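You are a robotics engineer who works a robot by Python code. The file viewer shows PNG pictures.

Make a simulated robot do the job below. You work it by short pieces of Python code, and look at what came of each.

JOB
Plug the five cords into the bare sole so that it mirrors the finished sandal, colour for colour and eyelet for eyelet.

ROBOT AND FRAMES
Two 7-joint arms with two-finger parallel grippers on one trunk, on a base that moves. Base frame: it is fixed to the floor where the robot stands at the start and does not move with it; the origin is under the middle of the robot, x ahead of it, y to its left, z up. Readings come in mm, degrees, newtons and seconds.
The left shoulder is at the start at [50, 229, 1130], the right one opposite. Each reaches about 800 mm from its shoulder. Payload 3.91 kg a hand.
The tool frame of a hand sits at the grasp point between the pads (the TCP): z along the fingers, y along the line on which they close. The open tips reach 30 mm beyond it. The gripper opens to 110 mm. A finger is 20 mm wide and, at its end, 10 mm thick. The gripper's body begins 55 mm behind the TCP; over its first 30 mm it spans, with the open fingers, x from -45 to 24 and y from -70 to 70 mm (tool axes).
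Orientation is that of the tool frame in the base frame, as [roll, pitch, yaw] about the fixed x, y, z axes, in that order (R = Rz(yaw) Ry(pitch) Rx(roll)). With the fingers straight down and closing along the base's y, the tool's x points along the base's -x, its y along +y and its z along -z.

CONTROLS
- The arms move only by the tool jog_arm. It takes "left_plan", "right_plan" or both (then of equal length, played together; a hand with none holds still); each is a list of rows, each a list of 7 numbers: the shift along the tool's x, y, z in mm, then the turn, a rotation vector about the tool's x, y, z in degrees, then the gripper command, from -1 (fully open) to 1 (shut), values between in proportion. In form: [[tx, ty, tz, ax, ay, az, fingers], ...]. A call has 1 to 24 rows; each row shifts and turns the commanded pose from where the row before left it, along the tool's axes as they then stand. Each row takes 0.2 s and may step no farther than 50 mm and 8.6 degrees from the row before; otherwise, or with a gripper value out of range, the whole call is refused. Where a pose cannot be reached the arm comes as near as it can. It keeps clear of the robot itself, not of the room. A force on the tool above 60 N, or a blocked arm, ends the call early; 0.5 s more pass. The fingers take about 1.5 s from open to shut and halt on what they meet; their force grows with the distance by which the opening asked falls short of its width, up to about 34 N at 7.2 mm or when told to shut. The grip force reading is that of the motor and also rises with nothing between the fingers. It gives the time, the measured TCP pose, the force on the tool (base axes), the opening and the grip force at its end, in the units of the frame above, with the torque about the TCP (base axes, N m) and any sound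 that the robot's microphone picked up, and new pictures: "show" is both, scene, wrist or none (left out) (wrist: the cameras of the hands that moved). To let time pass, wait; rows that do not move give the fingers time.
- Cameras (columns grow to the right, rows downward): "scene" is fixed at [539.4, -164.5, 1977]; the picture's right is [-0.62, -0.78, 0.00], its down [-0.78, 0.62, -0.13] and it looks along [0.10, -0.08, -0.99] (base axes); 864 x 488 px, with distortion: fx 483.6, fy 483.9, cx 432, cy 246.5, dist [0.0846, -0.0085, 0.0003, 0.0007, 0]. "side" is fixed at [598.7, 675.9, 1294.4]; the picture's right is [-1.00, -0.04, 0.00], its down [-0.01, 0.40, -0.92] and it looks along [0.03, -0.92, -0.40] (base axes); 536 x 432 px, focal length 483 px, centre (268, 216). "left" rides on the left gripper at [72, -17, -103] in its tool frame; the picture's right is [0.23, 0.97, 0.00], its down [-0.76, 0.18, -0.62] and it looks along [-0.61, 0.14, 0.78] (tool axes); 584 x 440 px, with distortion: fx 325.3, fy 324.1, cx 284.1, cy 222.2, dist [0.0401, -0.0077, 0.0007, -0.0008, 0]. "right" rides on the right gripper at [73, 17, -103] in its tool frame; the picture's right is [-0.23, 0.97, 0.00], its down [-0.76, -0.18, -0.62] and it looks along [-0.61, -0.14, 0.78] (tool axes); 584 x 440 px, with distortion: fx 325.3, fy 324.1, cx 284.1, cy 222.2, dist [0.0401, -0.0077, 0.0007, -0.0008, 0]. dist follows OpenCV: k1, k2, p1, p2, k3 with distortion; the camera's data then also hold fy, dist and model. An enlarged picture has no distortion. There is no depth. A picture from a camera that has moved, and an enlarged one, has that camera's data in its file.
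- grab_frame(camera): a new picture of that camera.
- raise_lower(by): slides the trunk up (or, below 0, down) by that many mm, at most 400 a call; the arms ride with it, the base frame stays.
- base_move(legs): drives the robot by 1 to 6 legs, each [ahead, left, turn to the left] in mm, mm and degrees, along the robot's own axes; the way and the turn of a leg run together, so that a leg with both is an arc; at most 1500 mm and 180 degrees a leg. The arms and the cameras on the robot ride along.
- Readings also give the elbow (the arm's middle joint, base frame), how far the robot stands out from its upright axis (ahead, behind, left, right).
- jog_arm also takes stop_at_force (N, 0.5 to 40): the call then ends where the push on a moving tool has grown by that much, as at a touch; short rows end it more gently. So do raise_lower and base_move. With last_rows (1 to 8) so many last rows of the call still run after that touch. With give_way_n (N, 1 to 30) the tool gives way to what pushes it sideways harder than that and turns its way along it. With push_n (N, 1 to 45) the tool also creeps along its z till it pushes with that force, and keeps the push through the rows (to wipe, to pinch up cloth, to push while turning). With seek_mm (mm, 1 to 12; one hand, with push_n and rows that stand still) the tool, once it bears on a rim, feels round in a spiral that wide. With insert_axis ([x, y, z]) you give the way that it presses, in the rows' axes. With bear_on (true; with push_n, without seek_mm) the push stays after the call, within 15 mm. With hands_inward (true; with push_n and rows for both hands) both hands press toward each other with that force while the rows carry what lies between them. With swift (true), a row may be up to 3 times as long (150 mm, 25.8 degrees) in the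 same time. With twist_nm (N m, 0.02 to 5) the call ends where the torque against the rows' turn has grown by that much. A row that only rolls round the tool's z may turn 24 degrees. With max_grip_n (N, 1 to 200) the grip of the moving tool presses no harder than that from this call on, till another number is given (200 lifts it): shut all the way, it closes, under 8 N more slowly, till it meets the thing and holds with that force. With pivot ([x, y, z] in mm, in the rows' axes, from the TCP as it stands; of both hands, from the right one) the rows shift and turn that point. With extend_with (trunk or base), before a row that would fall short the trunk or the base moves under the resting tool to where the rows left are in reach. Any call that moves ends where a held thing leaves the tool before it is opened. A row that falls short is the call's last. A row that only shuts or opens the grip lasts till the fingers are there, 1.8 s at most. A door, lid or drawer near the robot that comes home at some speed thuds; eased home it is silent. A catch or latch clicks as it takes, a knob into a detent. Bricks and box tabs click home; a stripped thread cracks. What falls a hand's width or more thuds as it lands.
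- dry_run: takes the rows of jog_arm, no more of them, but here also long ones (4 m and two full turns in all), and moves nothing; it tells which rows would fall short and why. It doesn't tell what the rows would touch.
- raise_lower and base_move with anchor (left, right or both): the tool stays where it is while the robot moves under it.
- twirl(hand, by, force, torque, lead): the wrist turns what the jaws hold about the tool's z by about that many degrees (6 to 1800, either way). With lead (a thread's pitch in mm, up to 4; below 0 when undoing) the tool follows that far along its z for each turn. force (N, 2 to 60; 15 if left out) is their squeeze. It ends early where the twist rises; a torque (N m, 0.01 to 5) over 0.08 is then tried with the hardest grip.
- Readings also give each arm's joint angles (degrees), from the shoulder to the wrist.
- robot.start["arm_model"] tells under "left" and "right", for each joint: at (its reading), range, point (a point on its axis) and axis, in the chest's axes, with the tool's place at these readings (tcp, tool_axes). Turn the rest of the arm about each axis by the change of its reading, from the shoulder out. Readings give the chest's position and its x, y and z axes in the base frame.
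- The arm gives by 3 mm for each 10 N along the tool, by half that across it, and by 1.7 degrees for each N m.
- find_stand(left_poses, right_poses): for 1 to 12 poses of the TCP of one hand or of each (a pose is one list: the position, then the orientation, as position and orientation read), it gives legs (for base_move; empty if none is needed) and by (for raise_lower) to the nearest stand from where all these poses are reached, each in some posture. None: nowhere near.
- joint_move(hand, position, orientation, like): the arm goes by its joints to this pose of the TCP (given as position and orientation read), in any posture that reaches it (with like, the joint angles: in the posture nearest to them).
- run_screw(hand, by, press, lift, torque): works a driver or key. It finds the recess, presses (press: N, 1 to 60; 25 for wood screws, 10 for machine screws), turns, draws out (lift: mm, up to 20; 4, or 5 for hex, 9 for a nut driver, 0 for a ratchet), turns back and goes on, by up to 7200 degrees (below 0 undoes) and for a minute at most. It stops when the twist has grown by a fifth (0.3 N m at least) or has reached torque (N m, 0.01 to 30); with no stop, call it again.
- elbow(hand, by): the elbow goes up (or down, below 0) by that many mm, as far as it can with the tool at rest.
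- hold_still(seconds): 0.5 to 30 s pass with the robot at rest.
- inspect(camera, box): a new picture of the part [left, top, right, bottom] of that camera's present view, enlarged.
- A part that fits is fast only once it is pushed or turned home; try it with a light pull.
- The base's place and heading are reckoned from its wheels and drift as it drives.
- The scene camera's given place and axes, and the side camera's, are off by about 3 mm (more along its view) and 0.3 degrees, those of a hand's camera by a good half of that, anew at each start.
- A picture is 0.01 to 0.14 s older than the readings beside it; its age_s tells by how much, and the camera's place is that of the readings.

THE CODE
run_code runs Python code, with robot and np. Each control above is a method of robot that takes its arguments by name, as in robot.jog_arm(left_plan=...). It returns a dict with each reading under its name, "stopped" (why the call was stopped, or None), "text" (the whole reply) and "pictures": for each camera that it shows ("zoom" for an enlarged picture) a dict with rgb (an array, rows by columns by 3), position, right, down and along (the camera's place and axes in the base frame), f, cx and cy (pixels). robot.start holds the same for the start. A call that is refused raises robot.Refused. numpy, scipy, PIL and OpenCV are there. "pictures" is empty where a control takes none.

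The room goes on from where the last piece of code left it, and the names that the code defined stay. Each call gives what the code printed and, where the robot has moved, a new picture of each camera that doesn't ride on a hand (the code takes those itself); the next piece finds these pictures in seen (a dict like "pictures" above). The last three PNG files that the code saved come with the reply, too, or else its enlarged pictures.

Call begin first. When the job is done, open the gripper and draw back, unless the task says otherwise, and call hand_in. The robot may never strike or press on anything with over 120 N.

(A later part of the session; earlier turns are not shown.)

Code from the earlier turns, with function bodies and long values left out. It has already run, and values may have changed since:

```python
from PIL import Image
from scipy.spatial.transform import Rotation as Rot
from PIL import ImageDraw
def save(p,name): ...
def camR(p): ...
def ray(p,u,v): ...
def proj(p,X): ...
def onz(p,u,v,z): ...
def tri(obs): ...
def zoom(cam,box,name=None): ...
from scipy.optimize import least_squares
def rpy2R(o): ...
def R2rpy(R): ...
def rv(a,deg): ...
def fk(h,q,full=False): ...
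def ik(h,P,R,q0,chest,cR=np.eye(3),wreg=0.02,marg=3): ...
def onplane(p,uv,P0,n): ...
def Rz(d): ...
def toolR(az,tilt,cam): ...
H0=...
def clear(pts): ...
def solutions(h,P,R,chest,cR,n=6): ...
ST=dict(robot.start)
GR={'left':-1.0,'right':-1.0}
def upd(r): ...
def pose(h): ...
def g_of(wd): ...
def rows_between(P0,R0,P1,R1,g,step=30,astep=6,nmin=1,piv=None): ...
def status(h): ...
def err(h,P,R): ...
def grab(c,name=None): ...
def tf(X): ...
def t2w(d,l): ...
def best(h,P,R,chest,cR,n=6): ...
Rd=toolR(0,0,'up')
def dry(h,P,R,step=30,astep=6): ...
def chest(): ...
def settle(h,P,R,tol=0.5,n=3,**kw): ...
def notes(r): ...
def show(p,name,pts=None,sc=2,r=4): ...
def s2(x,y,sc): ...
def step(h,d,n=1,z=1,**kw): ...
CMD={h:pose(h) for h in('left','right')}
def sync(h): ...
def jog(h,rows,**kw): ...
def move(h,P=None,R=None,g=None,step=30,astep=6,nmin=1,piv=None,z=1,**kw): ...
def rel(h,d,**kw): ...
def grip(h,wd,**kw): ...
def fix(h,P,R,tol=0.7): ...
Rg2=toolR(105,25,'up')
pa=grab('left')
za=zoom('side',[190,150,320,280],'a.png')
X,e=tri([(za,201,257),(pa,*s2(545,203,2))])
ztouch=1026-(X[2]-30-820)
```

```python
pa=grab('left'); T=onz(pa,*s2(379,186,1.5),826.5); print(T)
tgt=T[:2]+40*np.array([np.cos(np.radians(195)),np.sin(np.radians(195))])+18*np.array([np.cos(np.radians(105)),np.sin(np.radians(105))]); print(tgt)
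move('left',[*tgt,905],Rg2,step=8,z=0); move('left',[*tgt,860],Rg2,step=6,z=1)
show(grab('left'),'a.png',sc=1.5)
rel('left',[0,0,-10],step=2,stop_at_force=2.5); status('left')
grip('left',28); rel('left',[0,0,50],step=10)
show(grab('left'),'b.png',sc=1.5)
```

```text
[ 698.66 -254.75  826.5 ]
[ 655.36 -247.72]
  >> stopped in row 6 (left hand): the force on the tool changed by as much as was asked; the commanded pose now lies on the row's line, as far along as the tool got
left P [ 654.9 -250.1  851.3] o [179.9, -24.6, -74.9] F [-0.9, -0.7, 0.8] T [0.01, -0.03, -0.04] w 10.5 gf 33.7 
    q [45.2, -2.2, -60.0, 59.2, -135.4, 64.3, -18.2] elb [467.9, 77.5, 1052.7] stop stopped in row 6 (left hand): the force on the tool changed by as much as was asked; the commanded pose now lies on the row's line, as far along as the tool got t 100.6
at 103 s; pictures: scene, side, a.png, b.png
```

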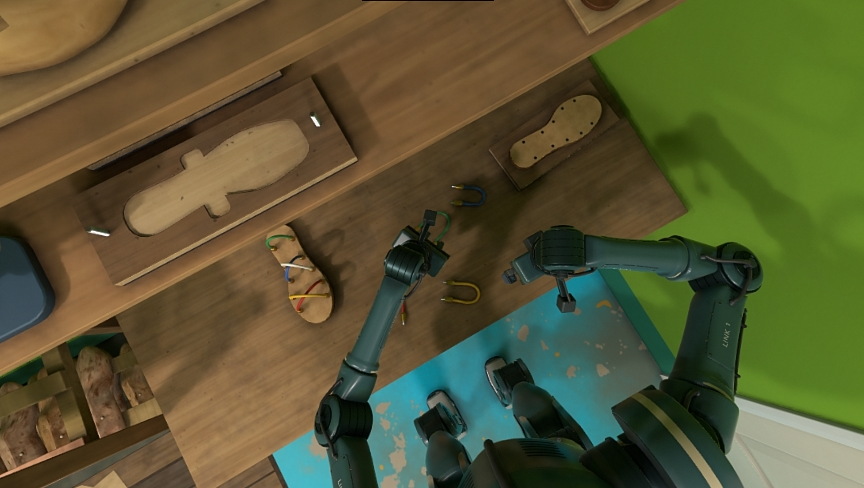

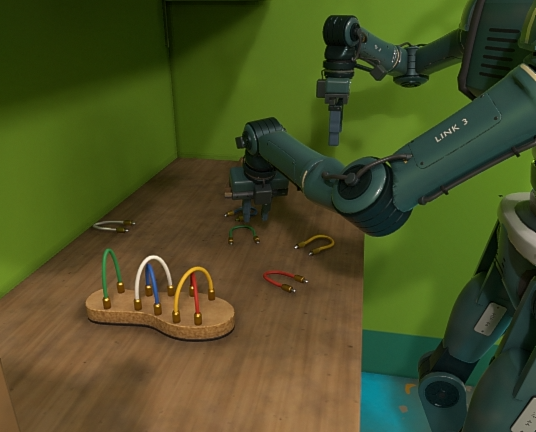

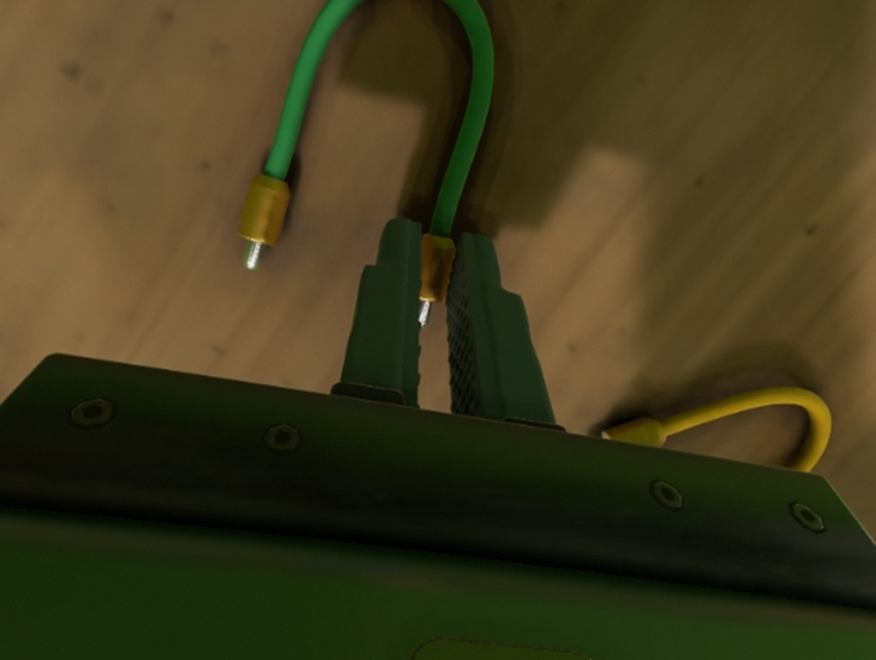

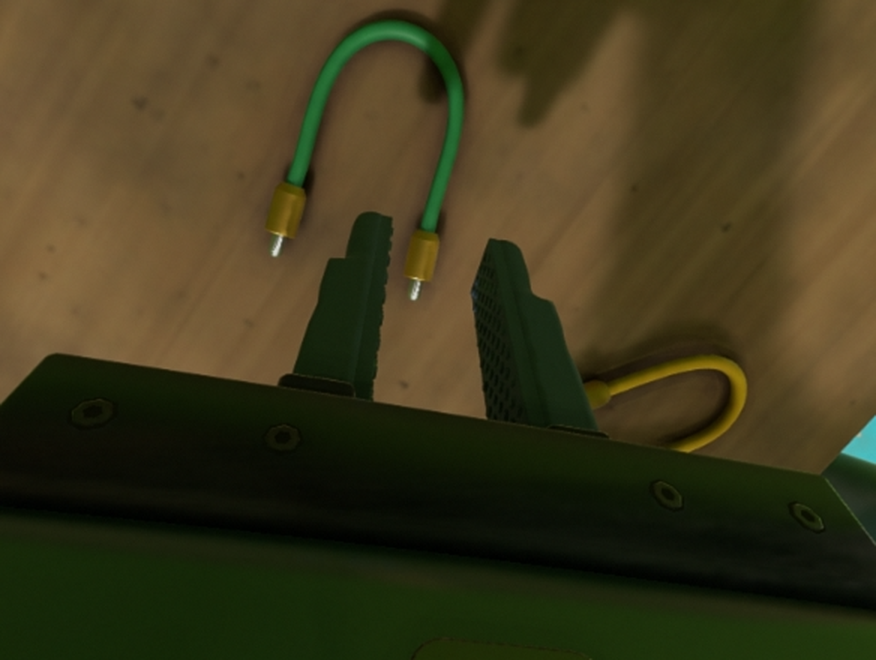

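```python
move('left',[600,-100,1030],Rg2,step=30); move('left',[500,170,1050],Rz(20)@Rd,step=35); status('left')
def pk(P,az,th,cam='up'):
    R=toolR(az,th,cam); return np.array(P,float)-28*R[:,2],R
tests={'L4':pk([*H0['L4'],880],65,35,'down'),'L5':pk([*H0['L5'],880],157,35,'down'),'L2':pk([*H0['L2'],880],55,35,'down'),'L1':pk([*H0['L1'],880],86,35,'down'),
 'M5v':pk([*H0['M5'],895],150,10,'down'),'M4v':pk([*H0['M4'],895],200,5,'down'),'red':pk([568,-100,827],-35,55),'blue':pk([699,-373,827],228,55),'yel':pk([533,-209,827],225,55),'grn':pk([657,-258,827],285,55),'wh':pk([965,-300,827],172,45,'down')}
for d,l,hd,z in [(-290,590,25,1210),(-290,640,35,1230)]:
    ch=np.r_[t2w(d,l),z]; cR=Rz(hd-9.2); print(d,l,hd,ch)
    for k,(P,R) in tests.items():
        s=best('right',P,R,ch,cR,7)
        print('  ',k,len(s),[(round(a[0]),a[2].round(),tf(a[3]).round()) for a in s[:1]])
```

```text
left P [ 500.9  172.9 1048. ] o [-179.6, 0.1, -160.4] F [-0.2, -0.3, 0.0] T [0.01, 0.01, 0.01] w 27.3 gf 0.0 
    q [37.3, 80.3, -39.9, 138.8, -96.8, 93.8, -96.7] elb [347.1, 432.1, 1216.4] stop None t 108.0
-290 590 25 [ 151.17 -157.27 1210.  ]
   L4 7 [(30, array([  85.,    7.,  113.,   74.,   54.,   48., -112.]), array([ 151.,  479., 1175.]))]
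   L5 7 [(43, array([-18.,  38.,  49.,  94.,  38., -72.,   4.]), array([-116.,  193.,  984.]))]
   L2 3 [(22, array([ 60.,  -1.,  75.,  71., -90., -84.,  77.]), array([ 104.,  503., 1057.]))]
   L1 7 [(18, array([  59.,   71.,  -78.,   93., -126.,   97.,  -45.]), array([  67.,  186., 1152.]))]
   M5v 7 [(31, array([  93.,   31.,  116.,   56., -101.,  -61.,  -40.]), array([ 158.,  352., 1213.]))]
   M4v 5 [(45, array([ 76.,  78., -94.,  52., 101., -70., -32.]), array([  51.,  166., 1189.]))]
   red 4 [(20, array([  70.,   26., -107.,   61.,  144.,  -73.,   64.]), array([ 145.,  412., 1106.]))]
   blue 7 [(47, array([  21.,   77.,  -61.,   97.,  -16.,    8., -100.]), array([  15.,  150., 1134.]))]
   yel 7 [(15, array([  49.,   64., -111.,  129.,  -33.,  -47.,  -84.]), array([  67.,  206., 1103.]))]
   grn 7 [(55, array([  52.,   56.,  -80.,   72.,  -40.,   60., -105.]), array([  93.,  243., 1096.]))]
   wh 5 [(25, array([ 54.,   6.,   3.,  27., -18., -39.,  27.]), array([ 103.,  484., 1046.]))]
-290 640 35 [ 159.17 -107.92 1230.  ]
   L4 7 [(39, array([ 45.,  22.,  83.,  72., -71., -76.,  55.]), array([ 124.,  486., 1035.]))]
   L5 4 [(31, array([ 139.,   66.,  116.,   83.,  -75.,  -32., -123.]), array([ 114.,  290., 1309.]))]
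   L2 6 [(31, array([  49.,   16.,   78.,   72.,  102.,   84., -110.]), array([ 123.,  526., 1039.]))]
   L1 6 [(34, array([ 54.,  91., -87.,  96.,  59., -81., 136.]), array([  71.,  234., 1222.]))]
   M5v 4 [(34, array([ 57.,  49.,  94.,  44., -54., -81., -39.]), array([ 153.,  370., 1126.]))]
   M4v 5 [(29, array([ 83.,  53., 118.,  40.,  81.,  72.,  92.]), array([ 169.,  366., 1199.]))]
   red 5 [(30, array([  72.,   46., -117.,   76.,  -29.,   64., -124.]), array([ 179.,  431., 1152.]))]
   blue 6 [(17, array([-49.,  65.,  13.,  94., -29.,  20., -99.]), array([ -24.,  201., 1132.]))]
   yel 7 [(15, array([ 22.,  79., -98., 129., -56., -48., -67.]), array([  77.,  251., 1155.]))]
   grn 7 [(40, array([   0.,   57.,  -13.,   76.,  -63.,   75., -102.]), array([  46.,  283., 1056.]))]
   wh 7 [(50, array([ 35.,  30., -13.,  52.,   8., -46.,  35.]), array([ 109.,  456., 1019.]))]
at 108 s; pictures: scene, side
```

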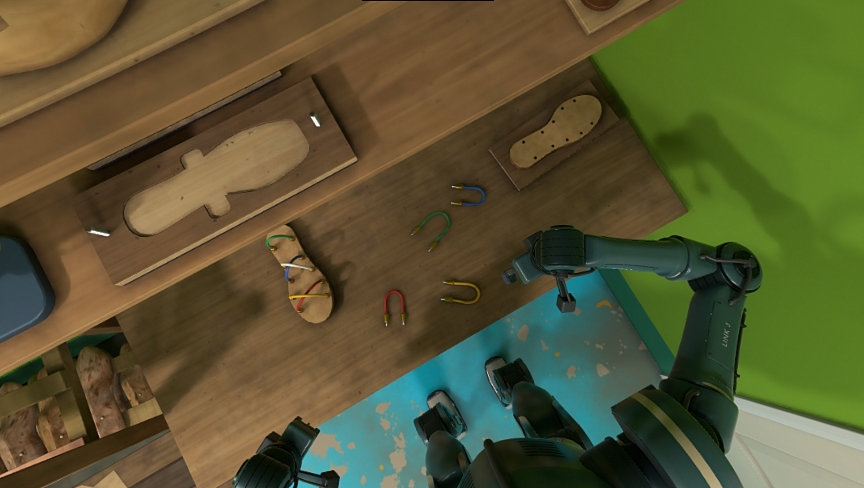

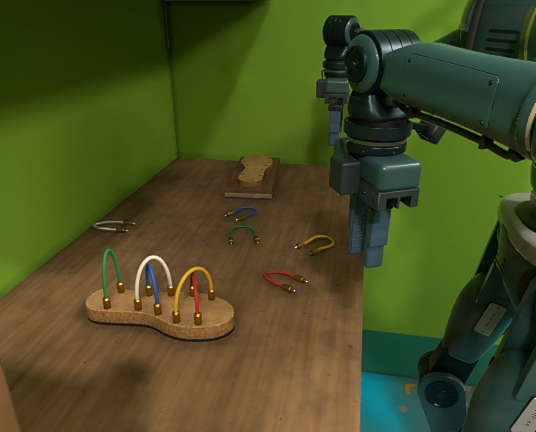

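```python
r=upd(robot.base_move(legs=[[-5,-45,0],[0,0,33]],stop_at_force=10)); notes(r)
r=upd(robot.raise_lower(by=-30)); print(r['text']); sync('left'); sync('right'); print(tf(ST['chest position']))
```

```text
clock: 115.3
left_position: [305.3, 268.9, 1018.2]
left_orientation: [-179.6, 0.2, -128.1]
left_force: [0.2, 0.8, 0.0]
left_torque: [0.01, 0.0, 0.02]
left_width: 27.3
left_finger_force: 0.1
left_joint angles: [36.8, 80.1, -39.8, 138.7, -97.3, 93.8, -96.6]
left_elbow: [37.3, 409.1, 1187.6]
right_position: [582.9, -200.9, 1020.1]
right_orientation: [-180.0, 0.0, -156.8]
right_force: [0.4, -0.2, -0.5]
right_torque: [0.0, -0.04, -0.03]
right_width: 110.0
right_finger_force: 0.0
right_joint angles: [48.4, 55.4, -45.9, 125.5, -104.2, 108.9, -121.2]
right_elbow: [521.4, -483.2, 1120.0]
trunk travel left (down, up): [-450.0, 53.0]
robot x, y, heading: [147.9, -117.0, 22.9]
stands out: [410.0, 295.0, 599.0, 547.0]
chest position: [151.3, -119.4, 1231.6]
chest axes: [[0.9202, 0.3914, 0.0], [-0.3914, 0.9202, 0.0], [0.0, 0.0, 1.0]]
stops so far: 1
[-295.86  627.26 1231.6 ]
at 115 s; pictures: scene, side
```

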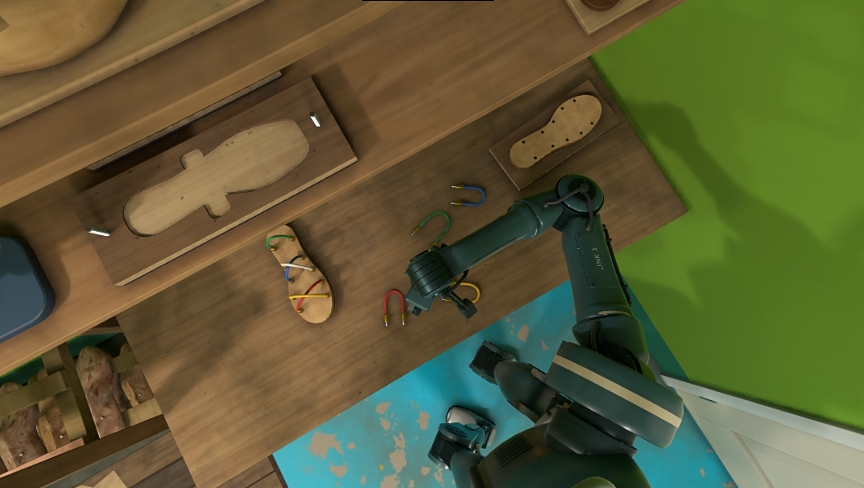

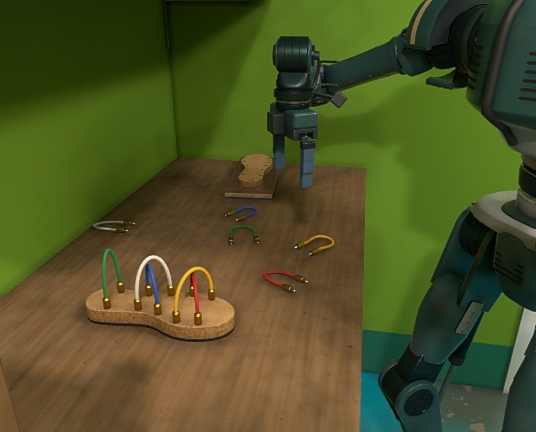

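```python
def vert(camaz): return Rz(camaz-180)@Rd
def status(h):
    print(h,'P',np.array(ST[h+'_position']),'o',ST[h+'_orientation'],'F',ST[h+'_force'],'w',ST[h+'_width'],'gf',ST[h+'_finger_force'],'\n    q',ST[h+'_joint angles'],'elb(t)',tf(ST[h+'_elbow']).round(),'t',ST['clock'])
def dry(h,P,R):
    P0,R0=CMD[h]; rows=rows_between(P0,R0,np.array(P,float),R,GR[h],1e4,1e3,12)
    r=robot.dry_run(**{h+'_plan':rows}); ok='every row is in reach' in r['text']
    if not ok: print('dry:',r['text'])
    return ok
def smove(h,P,R,**kw):
    if not dry(h,P,R): raise RuntimeError('not in reach')
    return move(h,P,R,**kw)
smove('right',[620,-420,1000],vert(180)); status('right')
smove('right',[660,-600,980],vert(160)); status('right')
V=[grab('right')]; show(V[0],'a.png',[[*H0[k],866.4] for k in H0])
```

```text
right P [ 617.6 -419.1 1001.1] o [-179.9, 0.1, 179.8] F [-0.1, -0.5, 1.5] w 110.0 gf 0.0 
    q [34.8, 101.5, -49.5, 118.1, -88.3, 73.1, -136.9] elb(t) [  21.  193. 1277.] t 117.4
right P [ 660.7 -600.5  979. ] o [179.8, -0.2, 160.0] F [0.4, 0.8, -0.5] w 110.0 gf 0.0 
    q [33.0, 104.8, -59.9, 85.5, -74.0, 65.9, -156.1] elb(t) [  10.  187. 1287.] t 119.4
at 119 s; pictures: scene, side, a.png
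```

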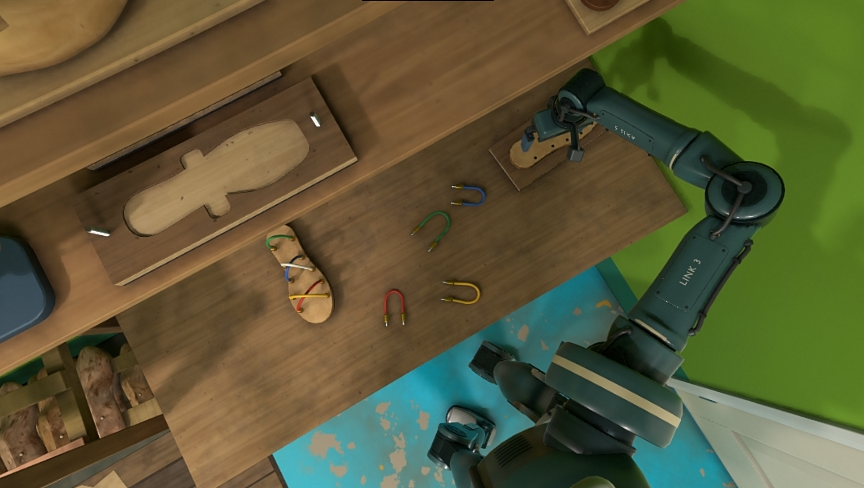

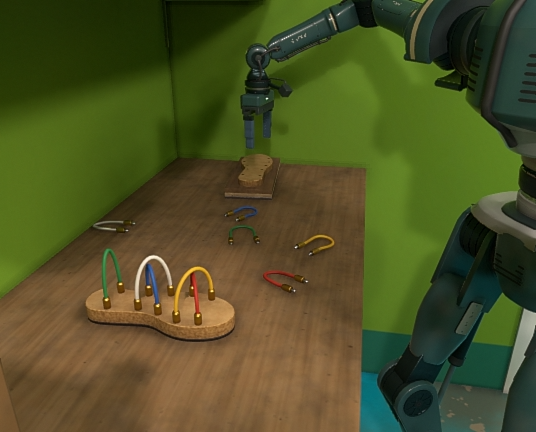

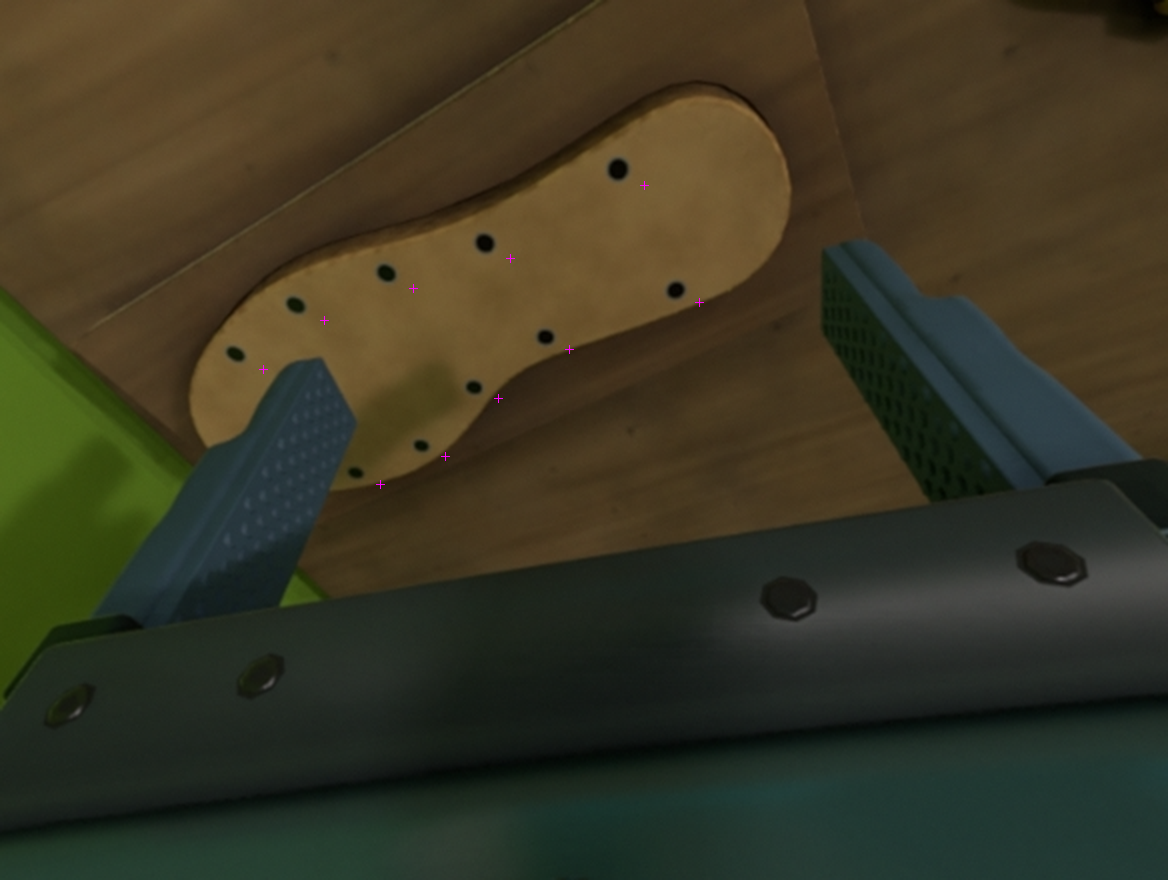

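```python
def view(h='right'):
    r=robot.grab_frame(camera=h); p=r['pictures'][h]; p['tp']=pose(h); return p
V=[view()]
for P,R in [([680,-660,950],toolR(150,10,'down')),([670,-670,960],toolR(110,15,'down')),([690,-690,950],toolR(80,30,'down')),([660,-640,940],toolR(70,35,'down')),([680,-640,930],toolR(140,35,'down')),([680,-600,950],toolR(270,15,'up'))]:
    smove('right',P,R,z=3); status('right'); V.append(view())
im=Image.new('RGB',(584*3,440*2))
for i,p in enumerate(V[1:]): im.paste(Image.fromarray(p['rgb']),(584*(i%3),440*(i//3)))
im.save('a.png')
```

```text
right P [ 676.8 -660.5  948.6] o [-179.9, 10.1, 150.0] F [-0.4, -0.1, 0.6] w 110.0 gf 0.0 
    q [31.3, 103.6, -66.5, 78.5, -74.7, 50.8, -151.7] elb(t) [  15.  189. 1282.] t 120.7
right P [ 667.6 -669.6  958.2] o [179.8, 15.1, 110.3] F [0.2, 0.5, 0.8] w 110.0 gf 0.0 
    q [25.4, 105.0, -60.9, 82.3, -86.2, 54.3, -102.1] elb(t) [  16.  191. 1292.] t 122.8
right P [ 688.3 -688.7  948.1] o [-180.0, 30.1, 80.0] F [1.3, 0.2, -0.9] w 110.0 gf 0.1 
    q [23.6, 90.3, -47.0, 71.6, -112.1, 77.3, -67.8] elb(t) [  52.  205. 1224.] t 124.8
right P [ 658.7 -639.5  941.1] o [-179.8, 34.8, 69.9] F [0.4, -0.5, -1.0] w 110.0 gf 0.1 
    q [22.7, 89.5, -47.3, 82.5, -114.8, 87.8, -48.1] elb(t) [  53.  208. 1220.] t 125.9
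right P [ 679.3 -640.3  930.4] o [-179.9, 35.0, 140.0] F [0.3, -0.3, 0.1] w 110.0 gf 0.1 
    q [18.2, 107.3, -66.7, 99.1, -133.4, 32.6, -79.6] elb(t) [  17.  196. 1308.] t 129.0
right P [ 677.3 -599.7  949.1] o [179.8, -15.0, 90.3] F [0.6, -0.4, 0.0] w 110.0 gf 0.1 
    q [24.2, 97.4, -55.6, 69.3, -54.8, 66.5, -104.2] elb(t) [  35.  195. 1258.] t 132.1
at 132 s; pictures: scene, side, a.png
```

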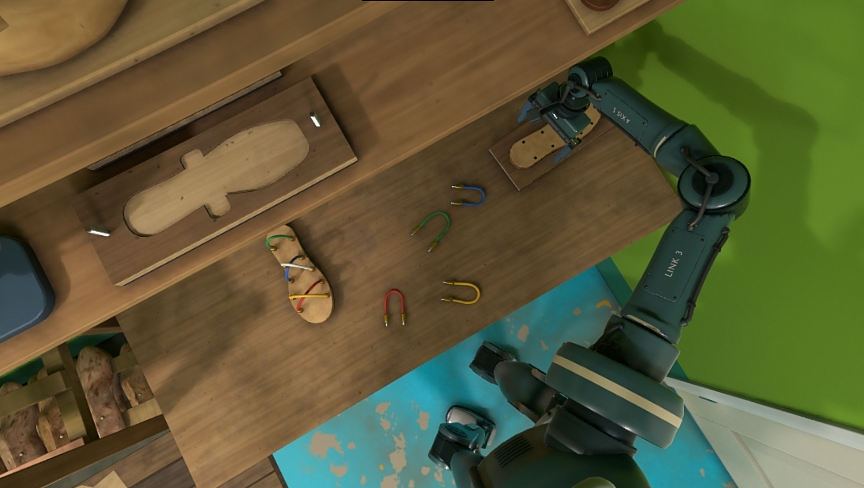

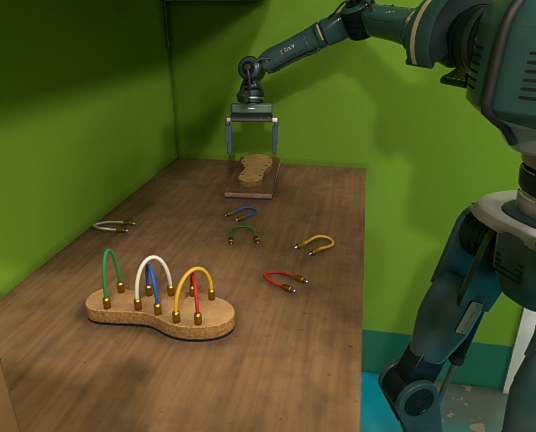

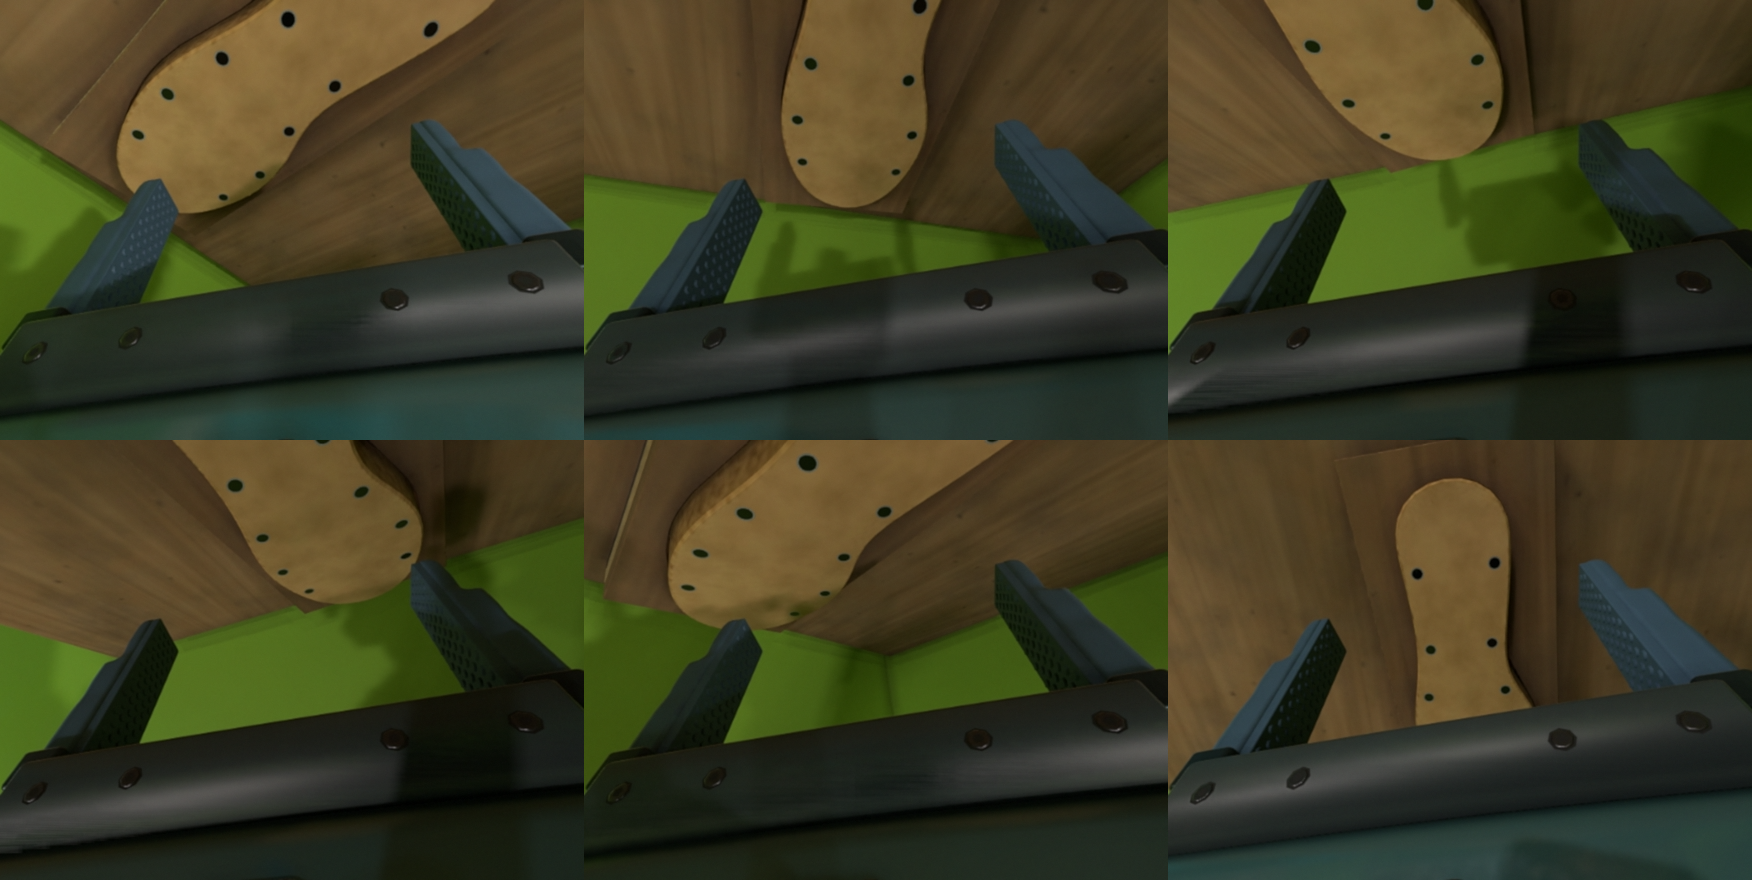

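```python
from scipy import ndimage as ndi
KEYS=list(H0)
def blobs(p):
    r=p['rgb'][:,:,0].astype(float); bg=ndi.median_filter(r,size=31)
    m=(r<0.55*bg)&(bg>55)
    lab,n=ndi.label(m); out=[]
    for i in range(1,n+1):
        mk=lab==i; a=mk.sum()
        if 8<a<450:
            mk2=ndi.binary_dilation(mk,iterations=2); wgt=np.clip(0.9-r/bg,0,.6)*mk2
            if (mk2[0].any() or mk2[-1].any()): continue
            c=ndi.center_of_mass(wgt); out.append((c[1],c[0],a))
    return np.array(out)
H={k:np.array([*H0[k],866.])+[-3,-11,0] for k in KEYS}
def match(p,H,tol=10):
    B=blobs(p); o={}
    if len(B)==0: return o
    for k in H:
        uv=proj(p,H[k]); d=np.linalg.norm(B[:,:2]-uv,axis=1); j=d.argmin()
        if d[j]<tol: o[k]=B[j,:2]
    return o
OB=[match(p,H,12) for p in V]; print([list(o) for o in OB])
for k in KEYS:
    ob=[(p,*o[k]) for p,o in zip(V,OB) if k in o]
    if len(ob)>1: X,e=tri(ob); print(k,X,X-np.r_[H0[k],866.4],e)
def corr(p,c):
    q=dict(p); Rc=camR(p).T; q['position']=np.array(p['position'])+Rc@c[:3]
    Rn=Rc@Rot.from_rotvec(c[3:6],degrees=True).as_matrix(); q['right'],q['down'],q['along']=Rn.T; return q
def res(x):
    c=x[:6]; z=x[6]; out=[]
    for vi,(p,o) in enumerate(zip(V,OB)):
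        q=corr(p,c); dv=x[27+3*vi:30+3*vi]
        for k,uv in o.items():
            i=KEYS.index(k); out+=list((proj(q,np.r_[x[7+2*i:9+2*i],z]+dv)-uv)/0.3)
    return np.r_[out,c[:3]/1.8,c[3:]/0.2,x[27:]/0.5]
x0=np.r_[np.zeros(6),866,np.array([H[k][:2] for k in KEYS]).ravel(),np.zeros(3*len(V))]
s=least_squares(res,x0); x=s.x; print('cam',x[:6],'z',x[6],'rms',np.sqrt(np.mean(s.fun**2))); print(x[27:].reshape(-1,3))
H={k:np.r_[x[7+2*i:9+2*i],x[6]] for i,k in enumerate(KEYS)}; CC=x[:6].copy()
for k in KEYS: print(k,H[k],H[k][:2]-H0[k])
```

```text
[['M1', 'M2', 'M3', 'M4', 'M5', 'L4', 'L5'], ['M4', 'M5'], ['M4', 'M5'], ['M5'], [], ['M3', 'M4', 'M5'], []]
M3 [ 690.07 -658.79  884.16] [-16.28   5.5   17.76] [2.25, 2.25]
M4 [ 708.8  -707.4   864.09] [-9.23 -5.96 -2.31] [0.19, 0.84, 0.58, 1.18]
M5 [ 707.81 -746.94  860.77] [ -6.79 -11.53  -5.63] [2.3, 2.45, 1.86, 6.32, 1.16]
cam [-7.14  2.17 -4.29 -1.39  0.93  0.02] z 871.2480416470705 rms 4.7717241357966165
[[ 0.52  1.04  0.1 ]
 [ 0.61  0.6  -0.11]
 [-1.74  0.87 -1.22]
 [ 1.41 -0.98  1.13]
 [ 0.   -0.    0.  ]
 [-0.8  -1.53  0.1 ]
 [ 0.    0.    0.  ]]
M1 [ 705.39 -589.73  871.25] [ -6.76 -11.12]
M2 [ 695.88 -639.75  871.25] [ -6.94 -11.58]
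M3 [ 704.41 -678.48  871.25] [ -1.94 -14.19]
M4 [ 708.15 -712.23  871.25] [ -9.88 -10.79]
M5 [ 704.82 -747.3   871.25] [ -9.78 -11.89]
L1 [-19164.21 -61703.64    871.25] [-19829.65 -61128.22]
L2 [ 16783.97 -12286.98    871.25] [ 16122.11 -11661.16]
L3 [  9242.7  108542.27    871.25] [  8590.52 109203.42]
L4 [ 636.33 -707.96  871.25] [ -7.71 -11.65]
L5 [ 638.63 -742.49  871.25] [ -7.77 -11.27]
at 132 s; pictures: none, as the robot has not moved
```

```python
man={'L1':(618,169),'L2':(485,243),'L3':(386,273),'L4':(295,305),'L5':(235,354),'M1':(676,290),'M2':(545,337),'M3':(474,387),'M4':(421,446),'M5':(355,472)}
H={k:onz(V[0],*s2(*man[k],2),866) for k in KEYS}
for k in KEYS: print(k,H[k][:2]-H0[k])
for p in V: print(len(blobs(p)),end=' ')
OB=[match(p,H,9) for p in V]; print([list(o) for o in OB])
x0=np.r_[np.zeros(6),866,np.array([H[k][:2] for k in KEYS]).ravel(),np.zeros(3*len(V))]
s=least_squares(res,x0); x=s.x; print('cam',x[:6],'z',x[6],'rms',np.sqrt(np.mean(s.fun**2))); print(x[27:].reshape(-1,3))
H={k:np.r_[x[7+2*i:9+2*i],x[6]] for i,k in enumerate(KEYS)}; CC=x[:6].copy()
for k in KEYS: print(k,H[k],H[k][:2]-H0[k])
```

```text
M1 [-8.67 -4.78]
M2 [-9.25 -4.94]
M3 [-9.63 -4.95]
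M4 [-9.97 -5.07]
M5 [-11.11  -4.63]
L1 [-8.65 -4.6 ]
L2 [-9.04 -4.05]
L3 [-9.53 -4.22]
L4 [-9.92 -4.77]
L5 [-10.3   -4.09]
16 18 12 12 11 14 13 [['M1', 'M2', 'M3', 'M4', 'M5', 'L1', 'L2', 'L3', 'L4', 'L5'], ['M1', 'M2', 'M3', 'M4', 'M5', 'L2', 'L3', 'L4', 'L5'], ['M3', 'M4', 'M5', 'L3', 'L4', 'L5'], ['M4', 'M5', 'L3', 'L4', 'L5'], ['M3', 'M4', 'M5', 'L2', 'L3', 'L4', 'L5'], ['M2', 'M3', 'M4', 'M5', 'L2', 'L3', 'L4', 'L5'], ['M1', 'M2', 'M3', 'L1', 'L2', 'L3']]
cam [ 0.51 -1.46  1.63 -0.05  0.02  0.08] z 863.9872679625275 rms 0.43987989884086404
[[-0.11 -0.35 -0.63]
 [ 0.19  0.67  0.34]
 [ 1.05 -0.57  0.21]
 [-0.18 -0.21  0.26]
 [-0.06  0.5  -0.37]
 [-0.92 -0.27  0.14]
 [ 0.04  0.23  0.04]]
M1 [ 704.17 -582.62  863.99] [-7.98 -4.01]
M2 [ 694.29 -632.23  863.99] [-8.53 -4.06]
M3 [ 697.41 -668.68  863.99] [-8.94 -4.39]
M4 [ 708.53 -705.73  863.99] [-9.5  -4.29]
M5 [ 704.45 -739.54  863.99] [-10.15  -4.13]
L1 [ 657.4  -579.19  863.99] [-8.04 -3.77]
L2 [ 653.32 -629.16  863.99] [-8.54 -3.34]
L3 [ 643.15 -664.65  863.99] [-9.03 -3.5 ]
L4 [ 634.64 -700.23  863.99] [-9.4  -3.92]
L5 [ 636.51 -734.6   863.99] [-9.89 -3.38]
at 132 s; pictures: none, as the robot has not moved
```

```python
def view(h='right',box=None):
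    if box is None: r=robot.grab_frame(camera=h); p=r['pictures'][h]
    else: r=robot.inspect(camera=h,box=[int(b) for b in box]); p=r['pictures']['zoom']
    if h=='right': p=corr(p,CC)
    if h in('left','right'): p['tp']=pose(h)
    return p
def dirv(az): return np.array([np.cos(np.radians(az)),np.sin(np.radians(az)),0])
TH=60
def pickpose(bottom,az,dz=0,A=32.3):
    R=toolR(az+180,TH,'up'); P=np.array([bottom[0],bottom[1],820+23.66+dz])-A*dirv(az); return P,R
smove('right',[620,-400,1000],vert(120),g=g_of(30)); status('right')
smove('right',[590,-200,980],toolR(-38,25,'up')); status('right')
P,R=pickpose([558,-96],143,45)
smove('right',P,R,z=2); status('right')
pr=view(); show(pr,'a.png')
```

```text
right P [ 616.7 -400.3  997.2] o [179.8, 0.2, 120.1] F [-0.7, -0.2, 1.4] w 29.8 gf 0.0 
    q [20.5, 101.1, -35.8, 119.5, -88.3, 72.0, -73.1] elb(t) [  33.  196. 1280.] t 134.3
right P [ 587.4 -200.   979.6] o [-179.6, -25.1, 142.0] F [-0.2, 0.2, 0.6] w 29.8 gf 0.0 
    q [34.8, 56.1, -35.5, 111.4, -89.1, 98.6, -75.7] elb(t) [ 104.  311. 1092.] t 136.2
right P [ 581.5 -115.4  889.6] o [-179.9, -60.2, 143.0] F [0.9, 0.2, -0.1] w 29.8 gf 0.1 
    q [30.7, 35.7, -37.8, 77.2, -75.1, 96.1, -97.5] elb(t) [  83.  394. 1014.] t 138.0
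at 138 s; pictures: scene, side, a.png
```

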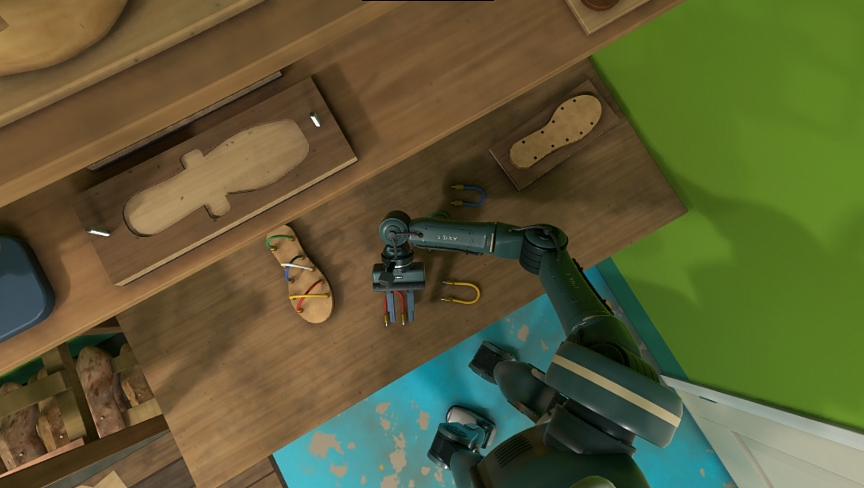

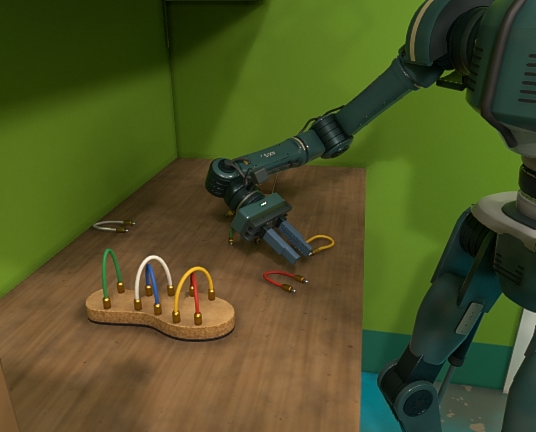

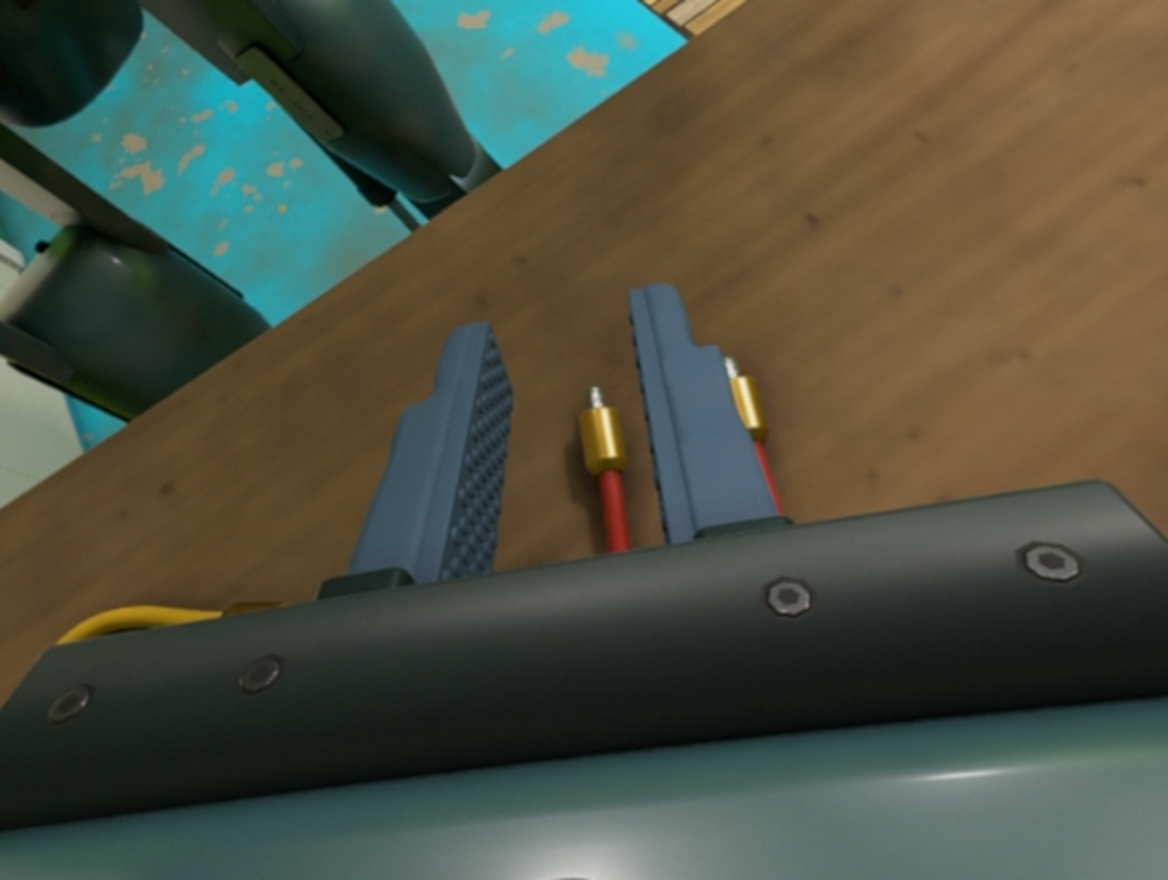

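```python
def plug_curves(B,a):
    a=np.array(a,float)/np.linalg.norm(a); e1=np.cross(a,[0.3,0.2,1] if abs(a[2])<.9 else [1,0,0]); e1/=np.linalg.norm(e1); e2=np.cross(a,e1)
    t=np.linspace(0,2*np.pi,33)[:,None]; cs=[]
    for s_,r_ in [(0,6.5),(-16.5,6.5),(-20,4.5),(7,3)]: cs.append(np.array(B)+s_*a+r_*(np.cos(t)*e1+np.sin(t)*e2))
    cs.append(np.array([B-45*a,B+10*a])); return cs
def circ(C,r=3.4):
    t=np.linspace(0,2*np.pi,33); return np.array(C)+r*np.c_[np.cos(t),np.sin(t),0*t]
def draw(p,name,curves=(),pts=(),sc=1.5,gain=1.0,col=(255,0,255)):
    im=Image.fromarray(np.clip(p['rgb']*float(gain),0,255).astype(np.uint8)); im=im.resize((int(im.width*sc),int(im.height*sc)),Image.LANCZOS); d=ImageDraw.Draw(im)
    for c in curves:
        uv=(proj(p,c)+.5)*sc-.5; d.line([tuple(x) for x in uv],fill=col,width=1)
    for X in pts:
        x,y=(proj(p,X)+.5)*sc-.5; d.line([x-5,y,x+5,y],fill=(0,255,255)); d.line([x,y-5,x,y+5],fill=(0,255,255))
    if name: im.save(name)
    return im
ZP=825.8
def plug_from(p,tip,cord,sc,z=ZP):
    T=onz(p,*s2(*tip,sc),z); C=onz(p,*s2(*cord,sc),z); a=(T-C)/np.linalg.norm(T-C)
    return T-10.2*a,np.degrees(np.arctan2(a[1],a[0]))
B,az=plug_from(pr,(595,386),(610,472),2); print(B,az)
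pz=view('right',[240,160,370,280]); draw(pz,'a.png',plug_curves(B,dirv(az)),sc=2)
```

```text
[560.6  -98.25 825.8 ] 144.39788982716172
at 138 s; pictures: a.png
```

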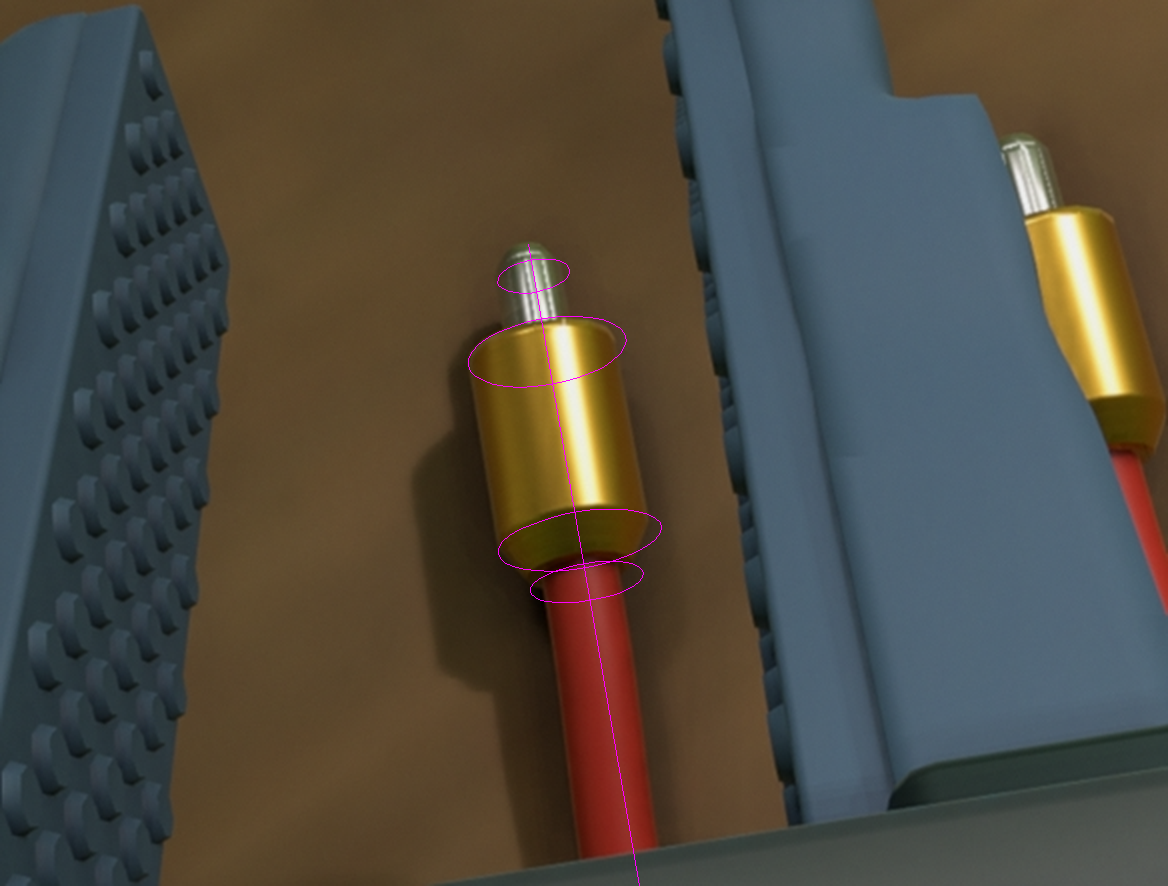

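```python
def plug_curves(B,a):
    a=np.array(a,float)/np.linalg.norm(a); e1=np.cross(a,[0.3,0.2,1] if abs(a[2])<.9 else [1,0,0]); e1/=np.linalg.norm(e1); e2=np.cross(a,e1)
    t=np.linspace(0,2*np.pi,33)[:,None]; cs=[]
    for s_,r_ in [(0,6),(-16.5,6),(-20,4),(7,3)]: cs.append(np.array(B)+s_*a+r_*(np.cos(t)*e1+np.sin(t)*e2))
    cs.append(np.array([B-45*a,B+10*a])); return cs
def intool(h,X): P,R=pose(h); return R.T@(np.array(X)-P)
def notes(r):
    ls=[l for l in r['text'].split('\n') if not any(l.startswith(s) for s in('left_','right_','clock','trunk travel','robot x','stands out','chest','stops so far')) and 'joints allow' not in l]
    if ls: print('  >>',' | '.join(ls).replace('the force on the tool changed by as much as was asked; the commanded pose now lies on the row\'s line, as far along as the tool got','touch'))
B=B+0.3*dirv(az+90)
P,R=pickpose(B,az,7,A=32); move('right',P,R,step=8,z=2); fix('right',P,R)
rel('right',[0,0,-11],step=1.5,stop_at_force=2.5); status('right')
print('along',(B-pose('right')[0])@dirv(az),'side',(B-pose('right')[0])@dirv(az+90))
pz=view('right',[220,130,350,250]); draw(pz,'a.png',plug_curves(B,dirv(az)),sc=1.5)
zoom('side',[220,215,330,305],'b.png')
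```

```text
err [-0.75  1.22  1.64] [-0.02  0.14 -0.12]
  >> stopped in row 8 (right hand): touch
right P [ 586.2 -116.4  844. ] o [-179.7, -60.2, 144.2] F [0.3, 0.3, 0.4] w 29.8 gf 0.0 
    q [31.5, 32.1, -40.5, 67.3, -77.9, 96.0, -105.9] elb(t) [  83.  412. 1009.] t 142.3
along 31.3819041789344 side 0.44045575221110284
at 142 s; pictures: scene, side, a.png, b.png
```

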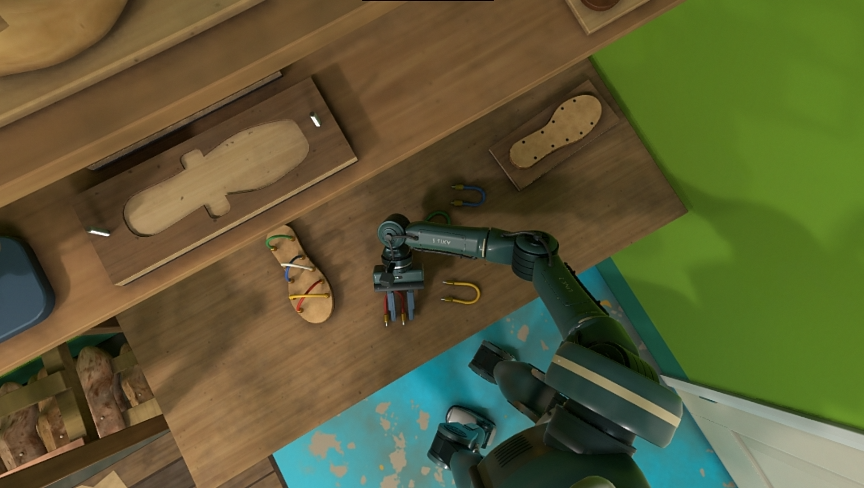

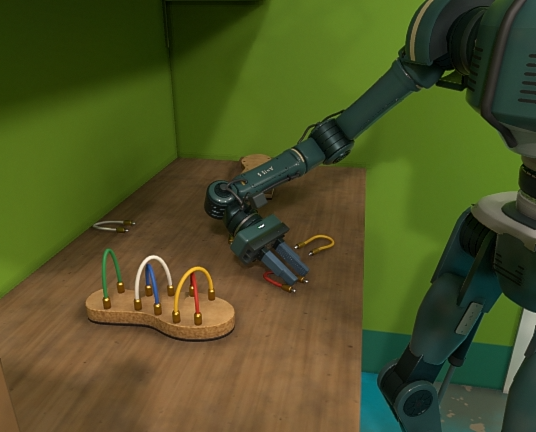

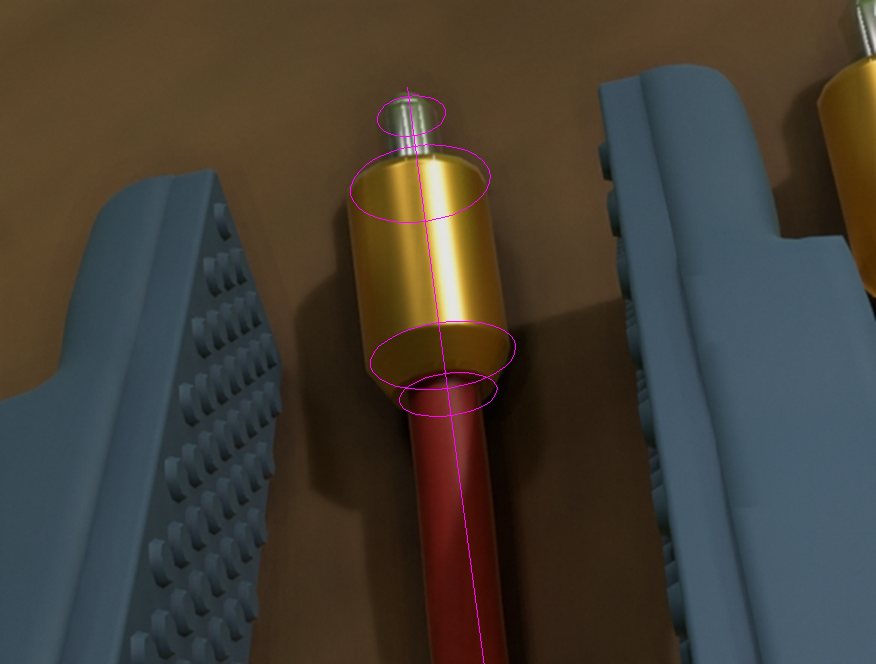

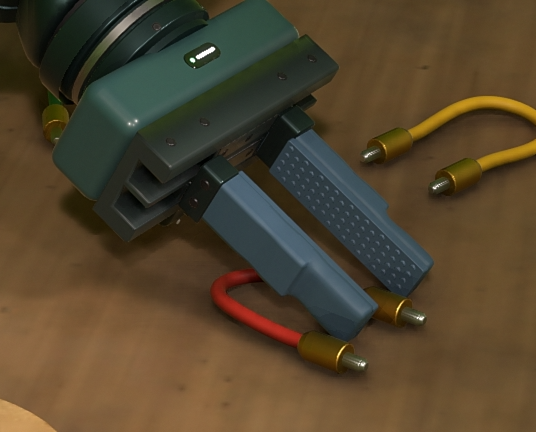

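```python
def tipcurves(h):
    P,R=pose(h); wd=ST[h+'_width']/2
    return [np.array([[10,s*wd,0],[10,s*wd,30],[-10,s*wd,30],[-10,s*wd,0]])@R.T+P for s in(-1,1)]
rel('right',-1.4*dirv(az)+[0,0,0.3],z=2); print('along',(B-pose('right')[0])@dirv(az),pose('right')[0],ST['right_force'])
pz=view('right',[220,130,350,250]); draw(pz,'a.png',plug_curves(B,dirv(az))+tipcurves('right'),sc=1.5)
grip('right',0); status('right')
rel('right',[0,0,40],step=8,z=2); status('right')
pz=view('right',[220,130,350,250]); draw(pz,'b.png',tipcurves('right'),sc=1.5)
zoom('side',[220,195,330,305],'c.png')
```

```text
along 31.835596501091857 [ 586.4 -116.9  843.2] [0.0, -0.8, 0.1]
right P [ 586.4 -117.   843.2] o [-179.7, -60.2, 144.2] F [0.3, 0.0, 0.5] w 10.4 gf 33.9 
    q [31.5, 32.1, -40.5, 67.1, -77.9, 96.1, -106.0] elb(t) [  83.  412. 1009.] t 144.0
right P [ 587.3 -115.9  883.8] o [-179.7, -60.2, 144.2] F [-0.1, 0.4, -0.5] w 10.4 gf 34.2 
    q [32.3, 34.9, -39.1, 74.4, -75.4, 97.3, -99.5] elb(t) [  89.  397. 1016.] t 145.5
at 146 s; pictures: scene, side, a.png, b.png, c.png
```

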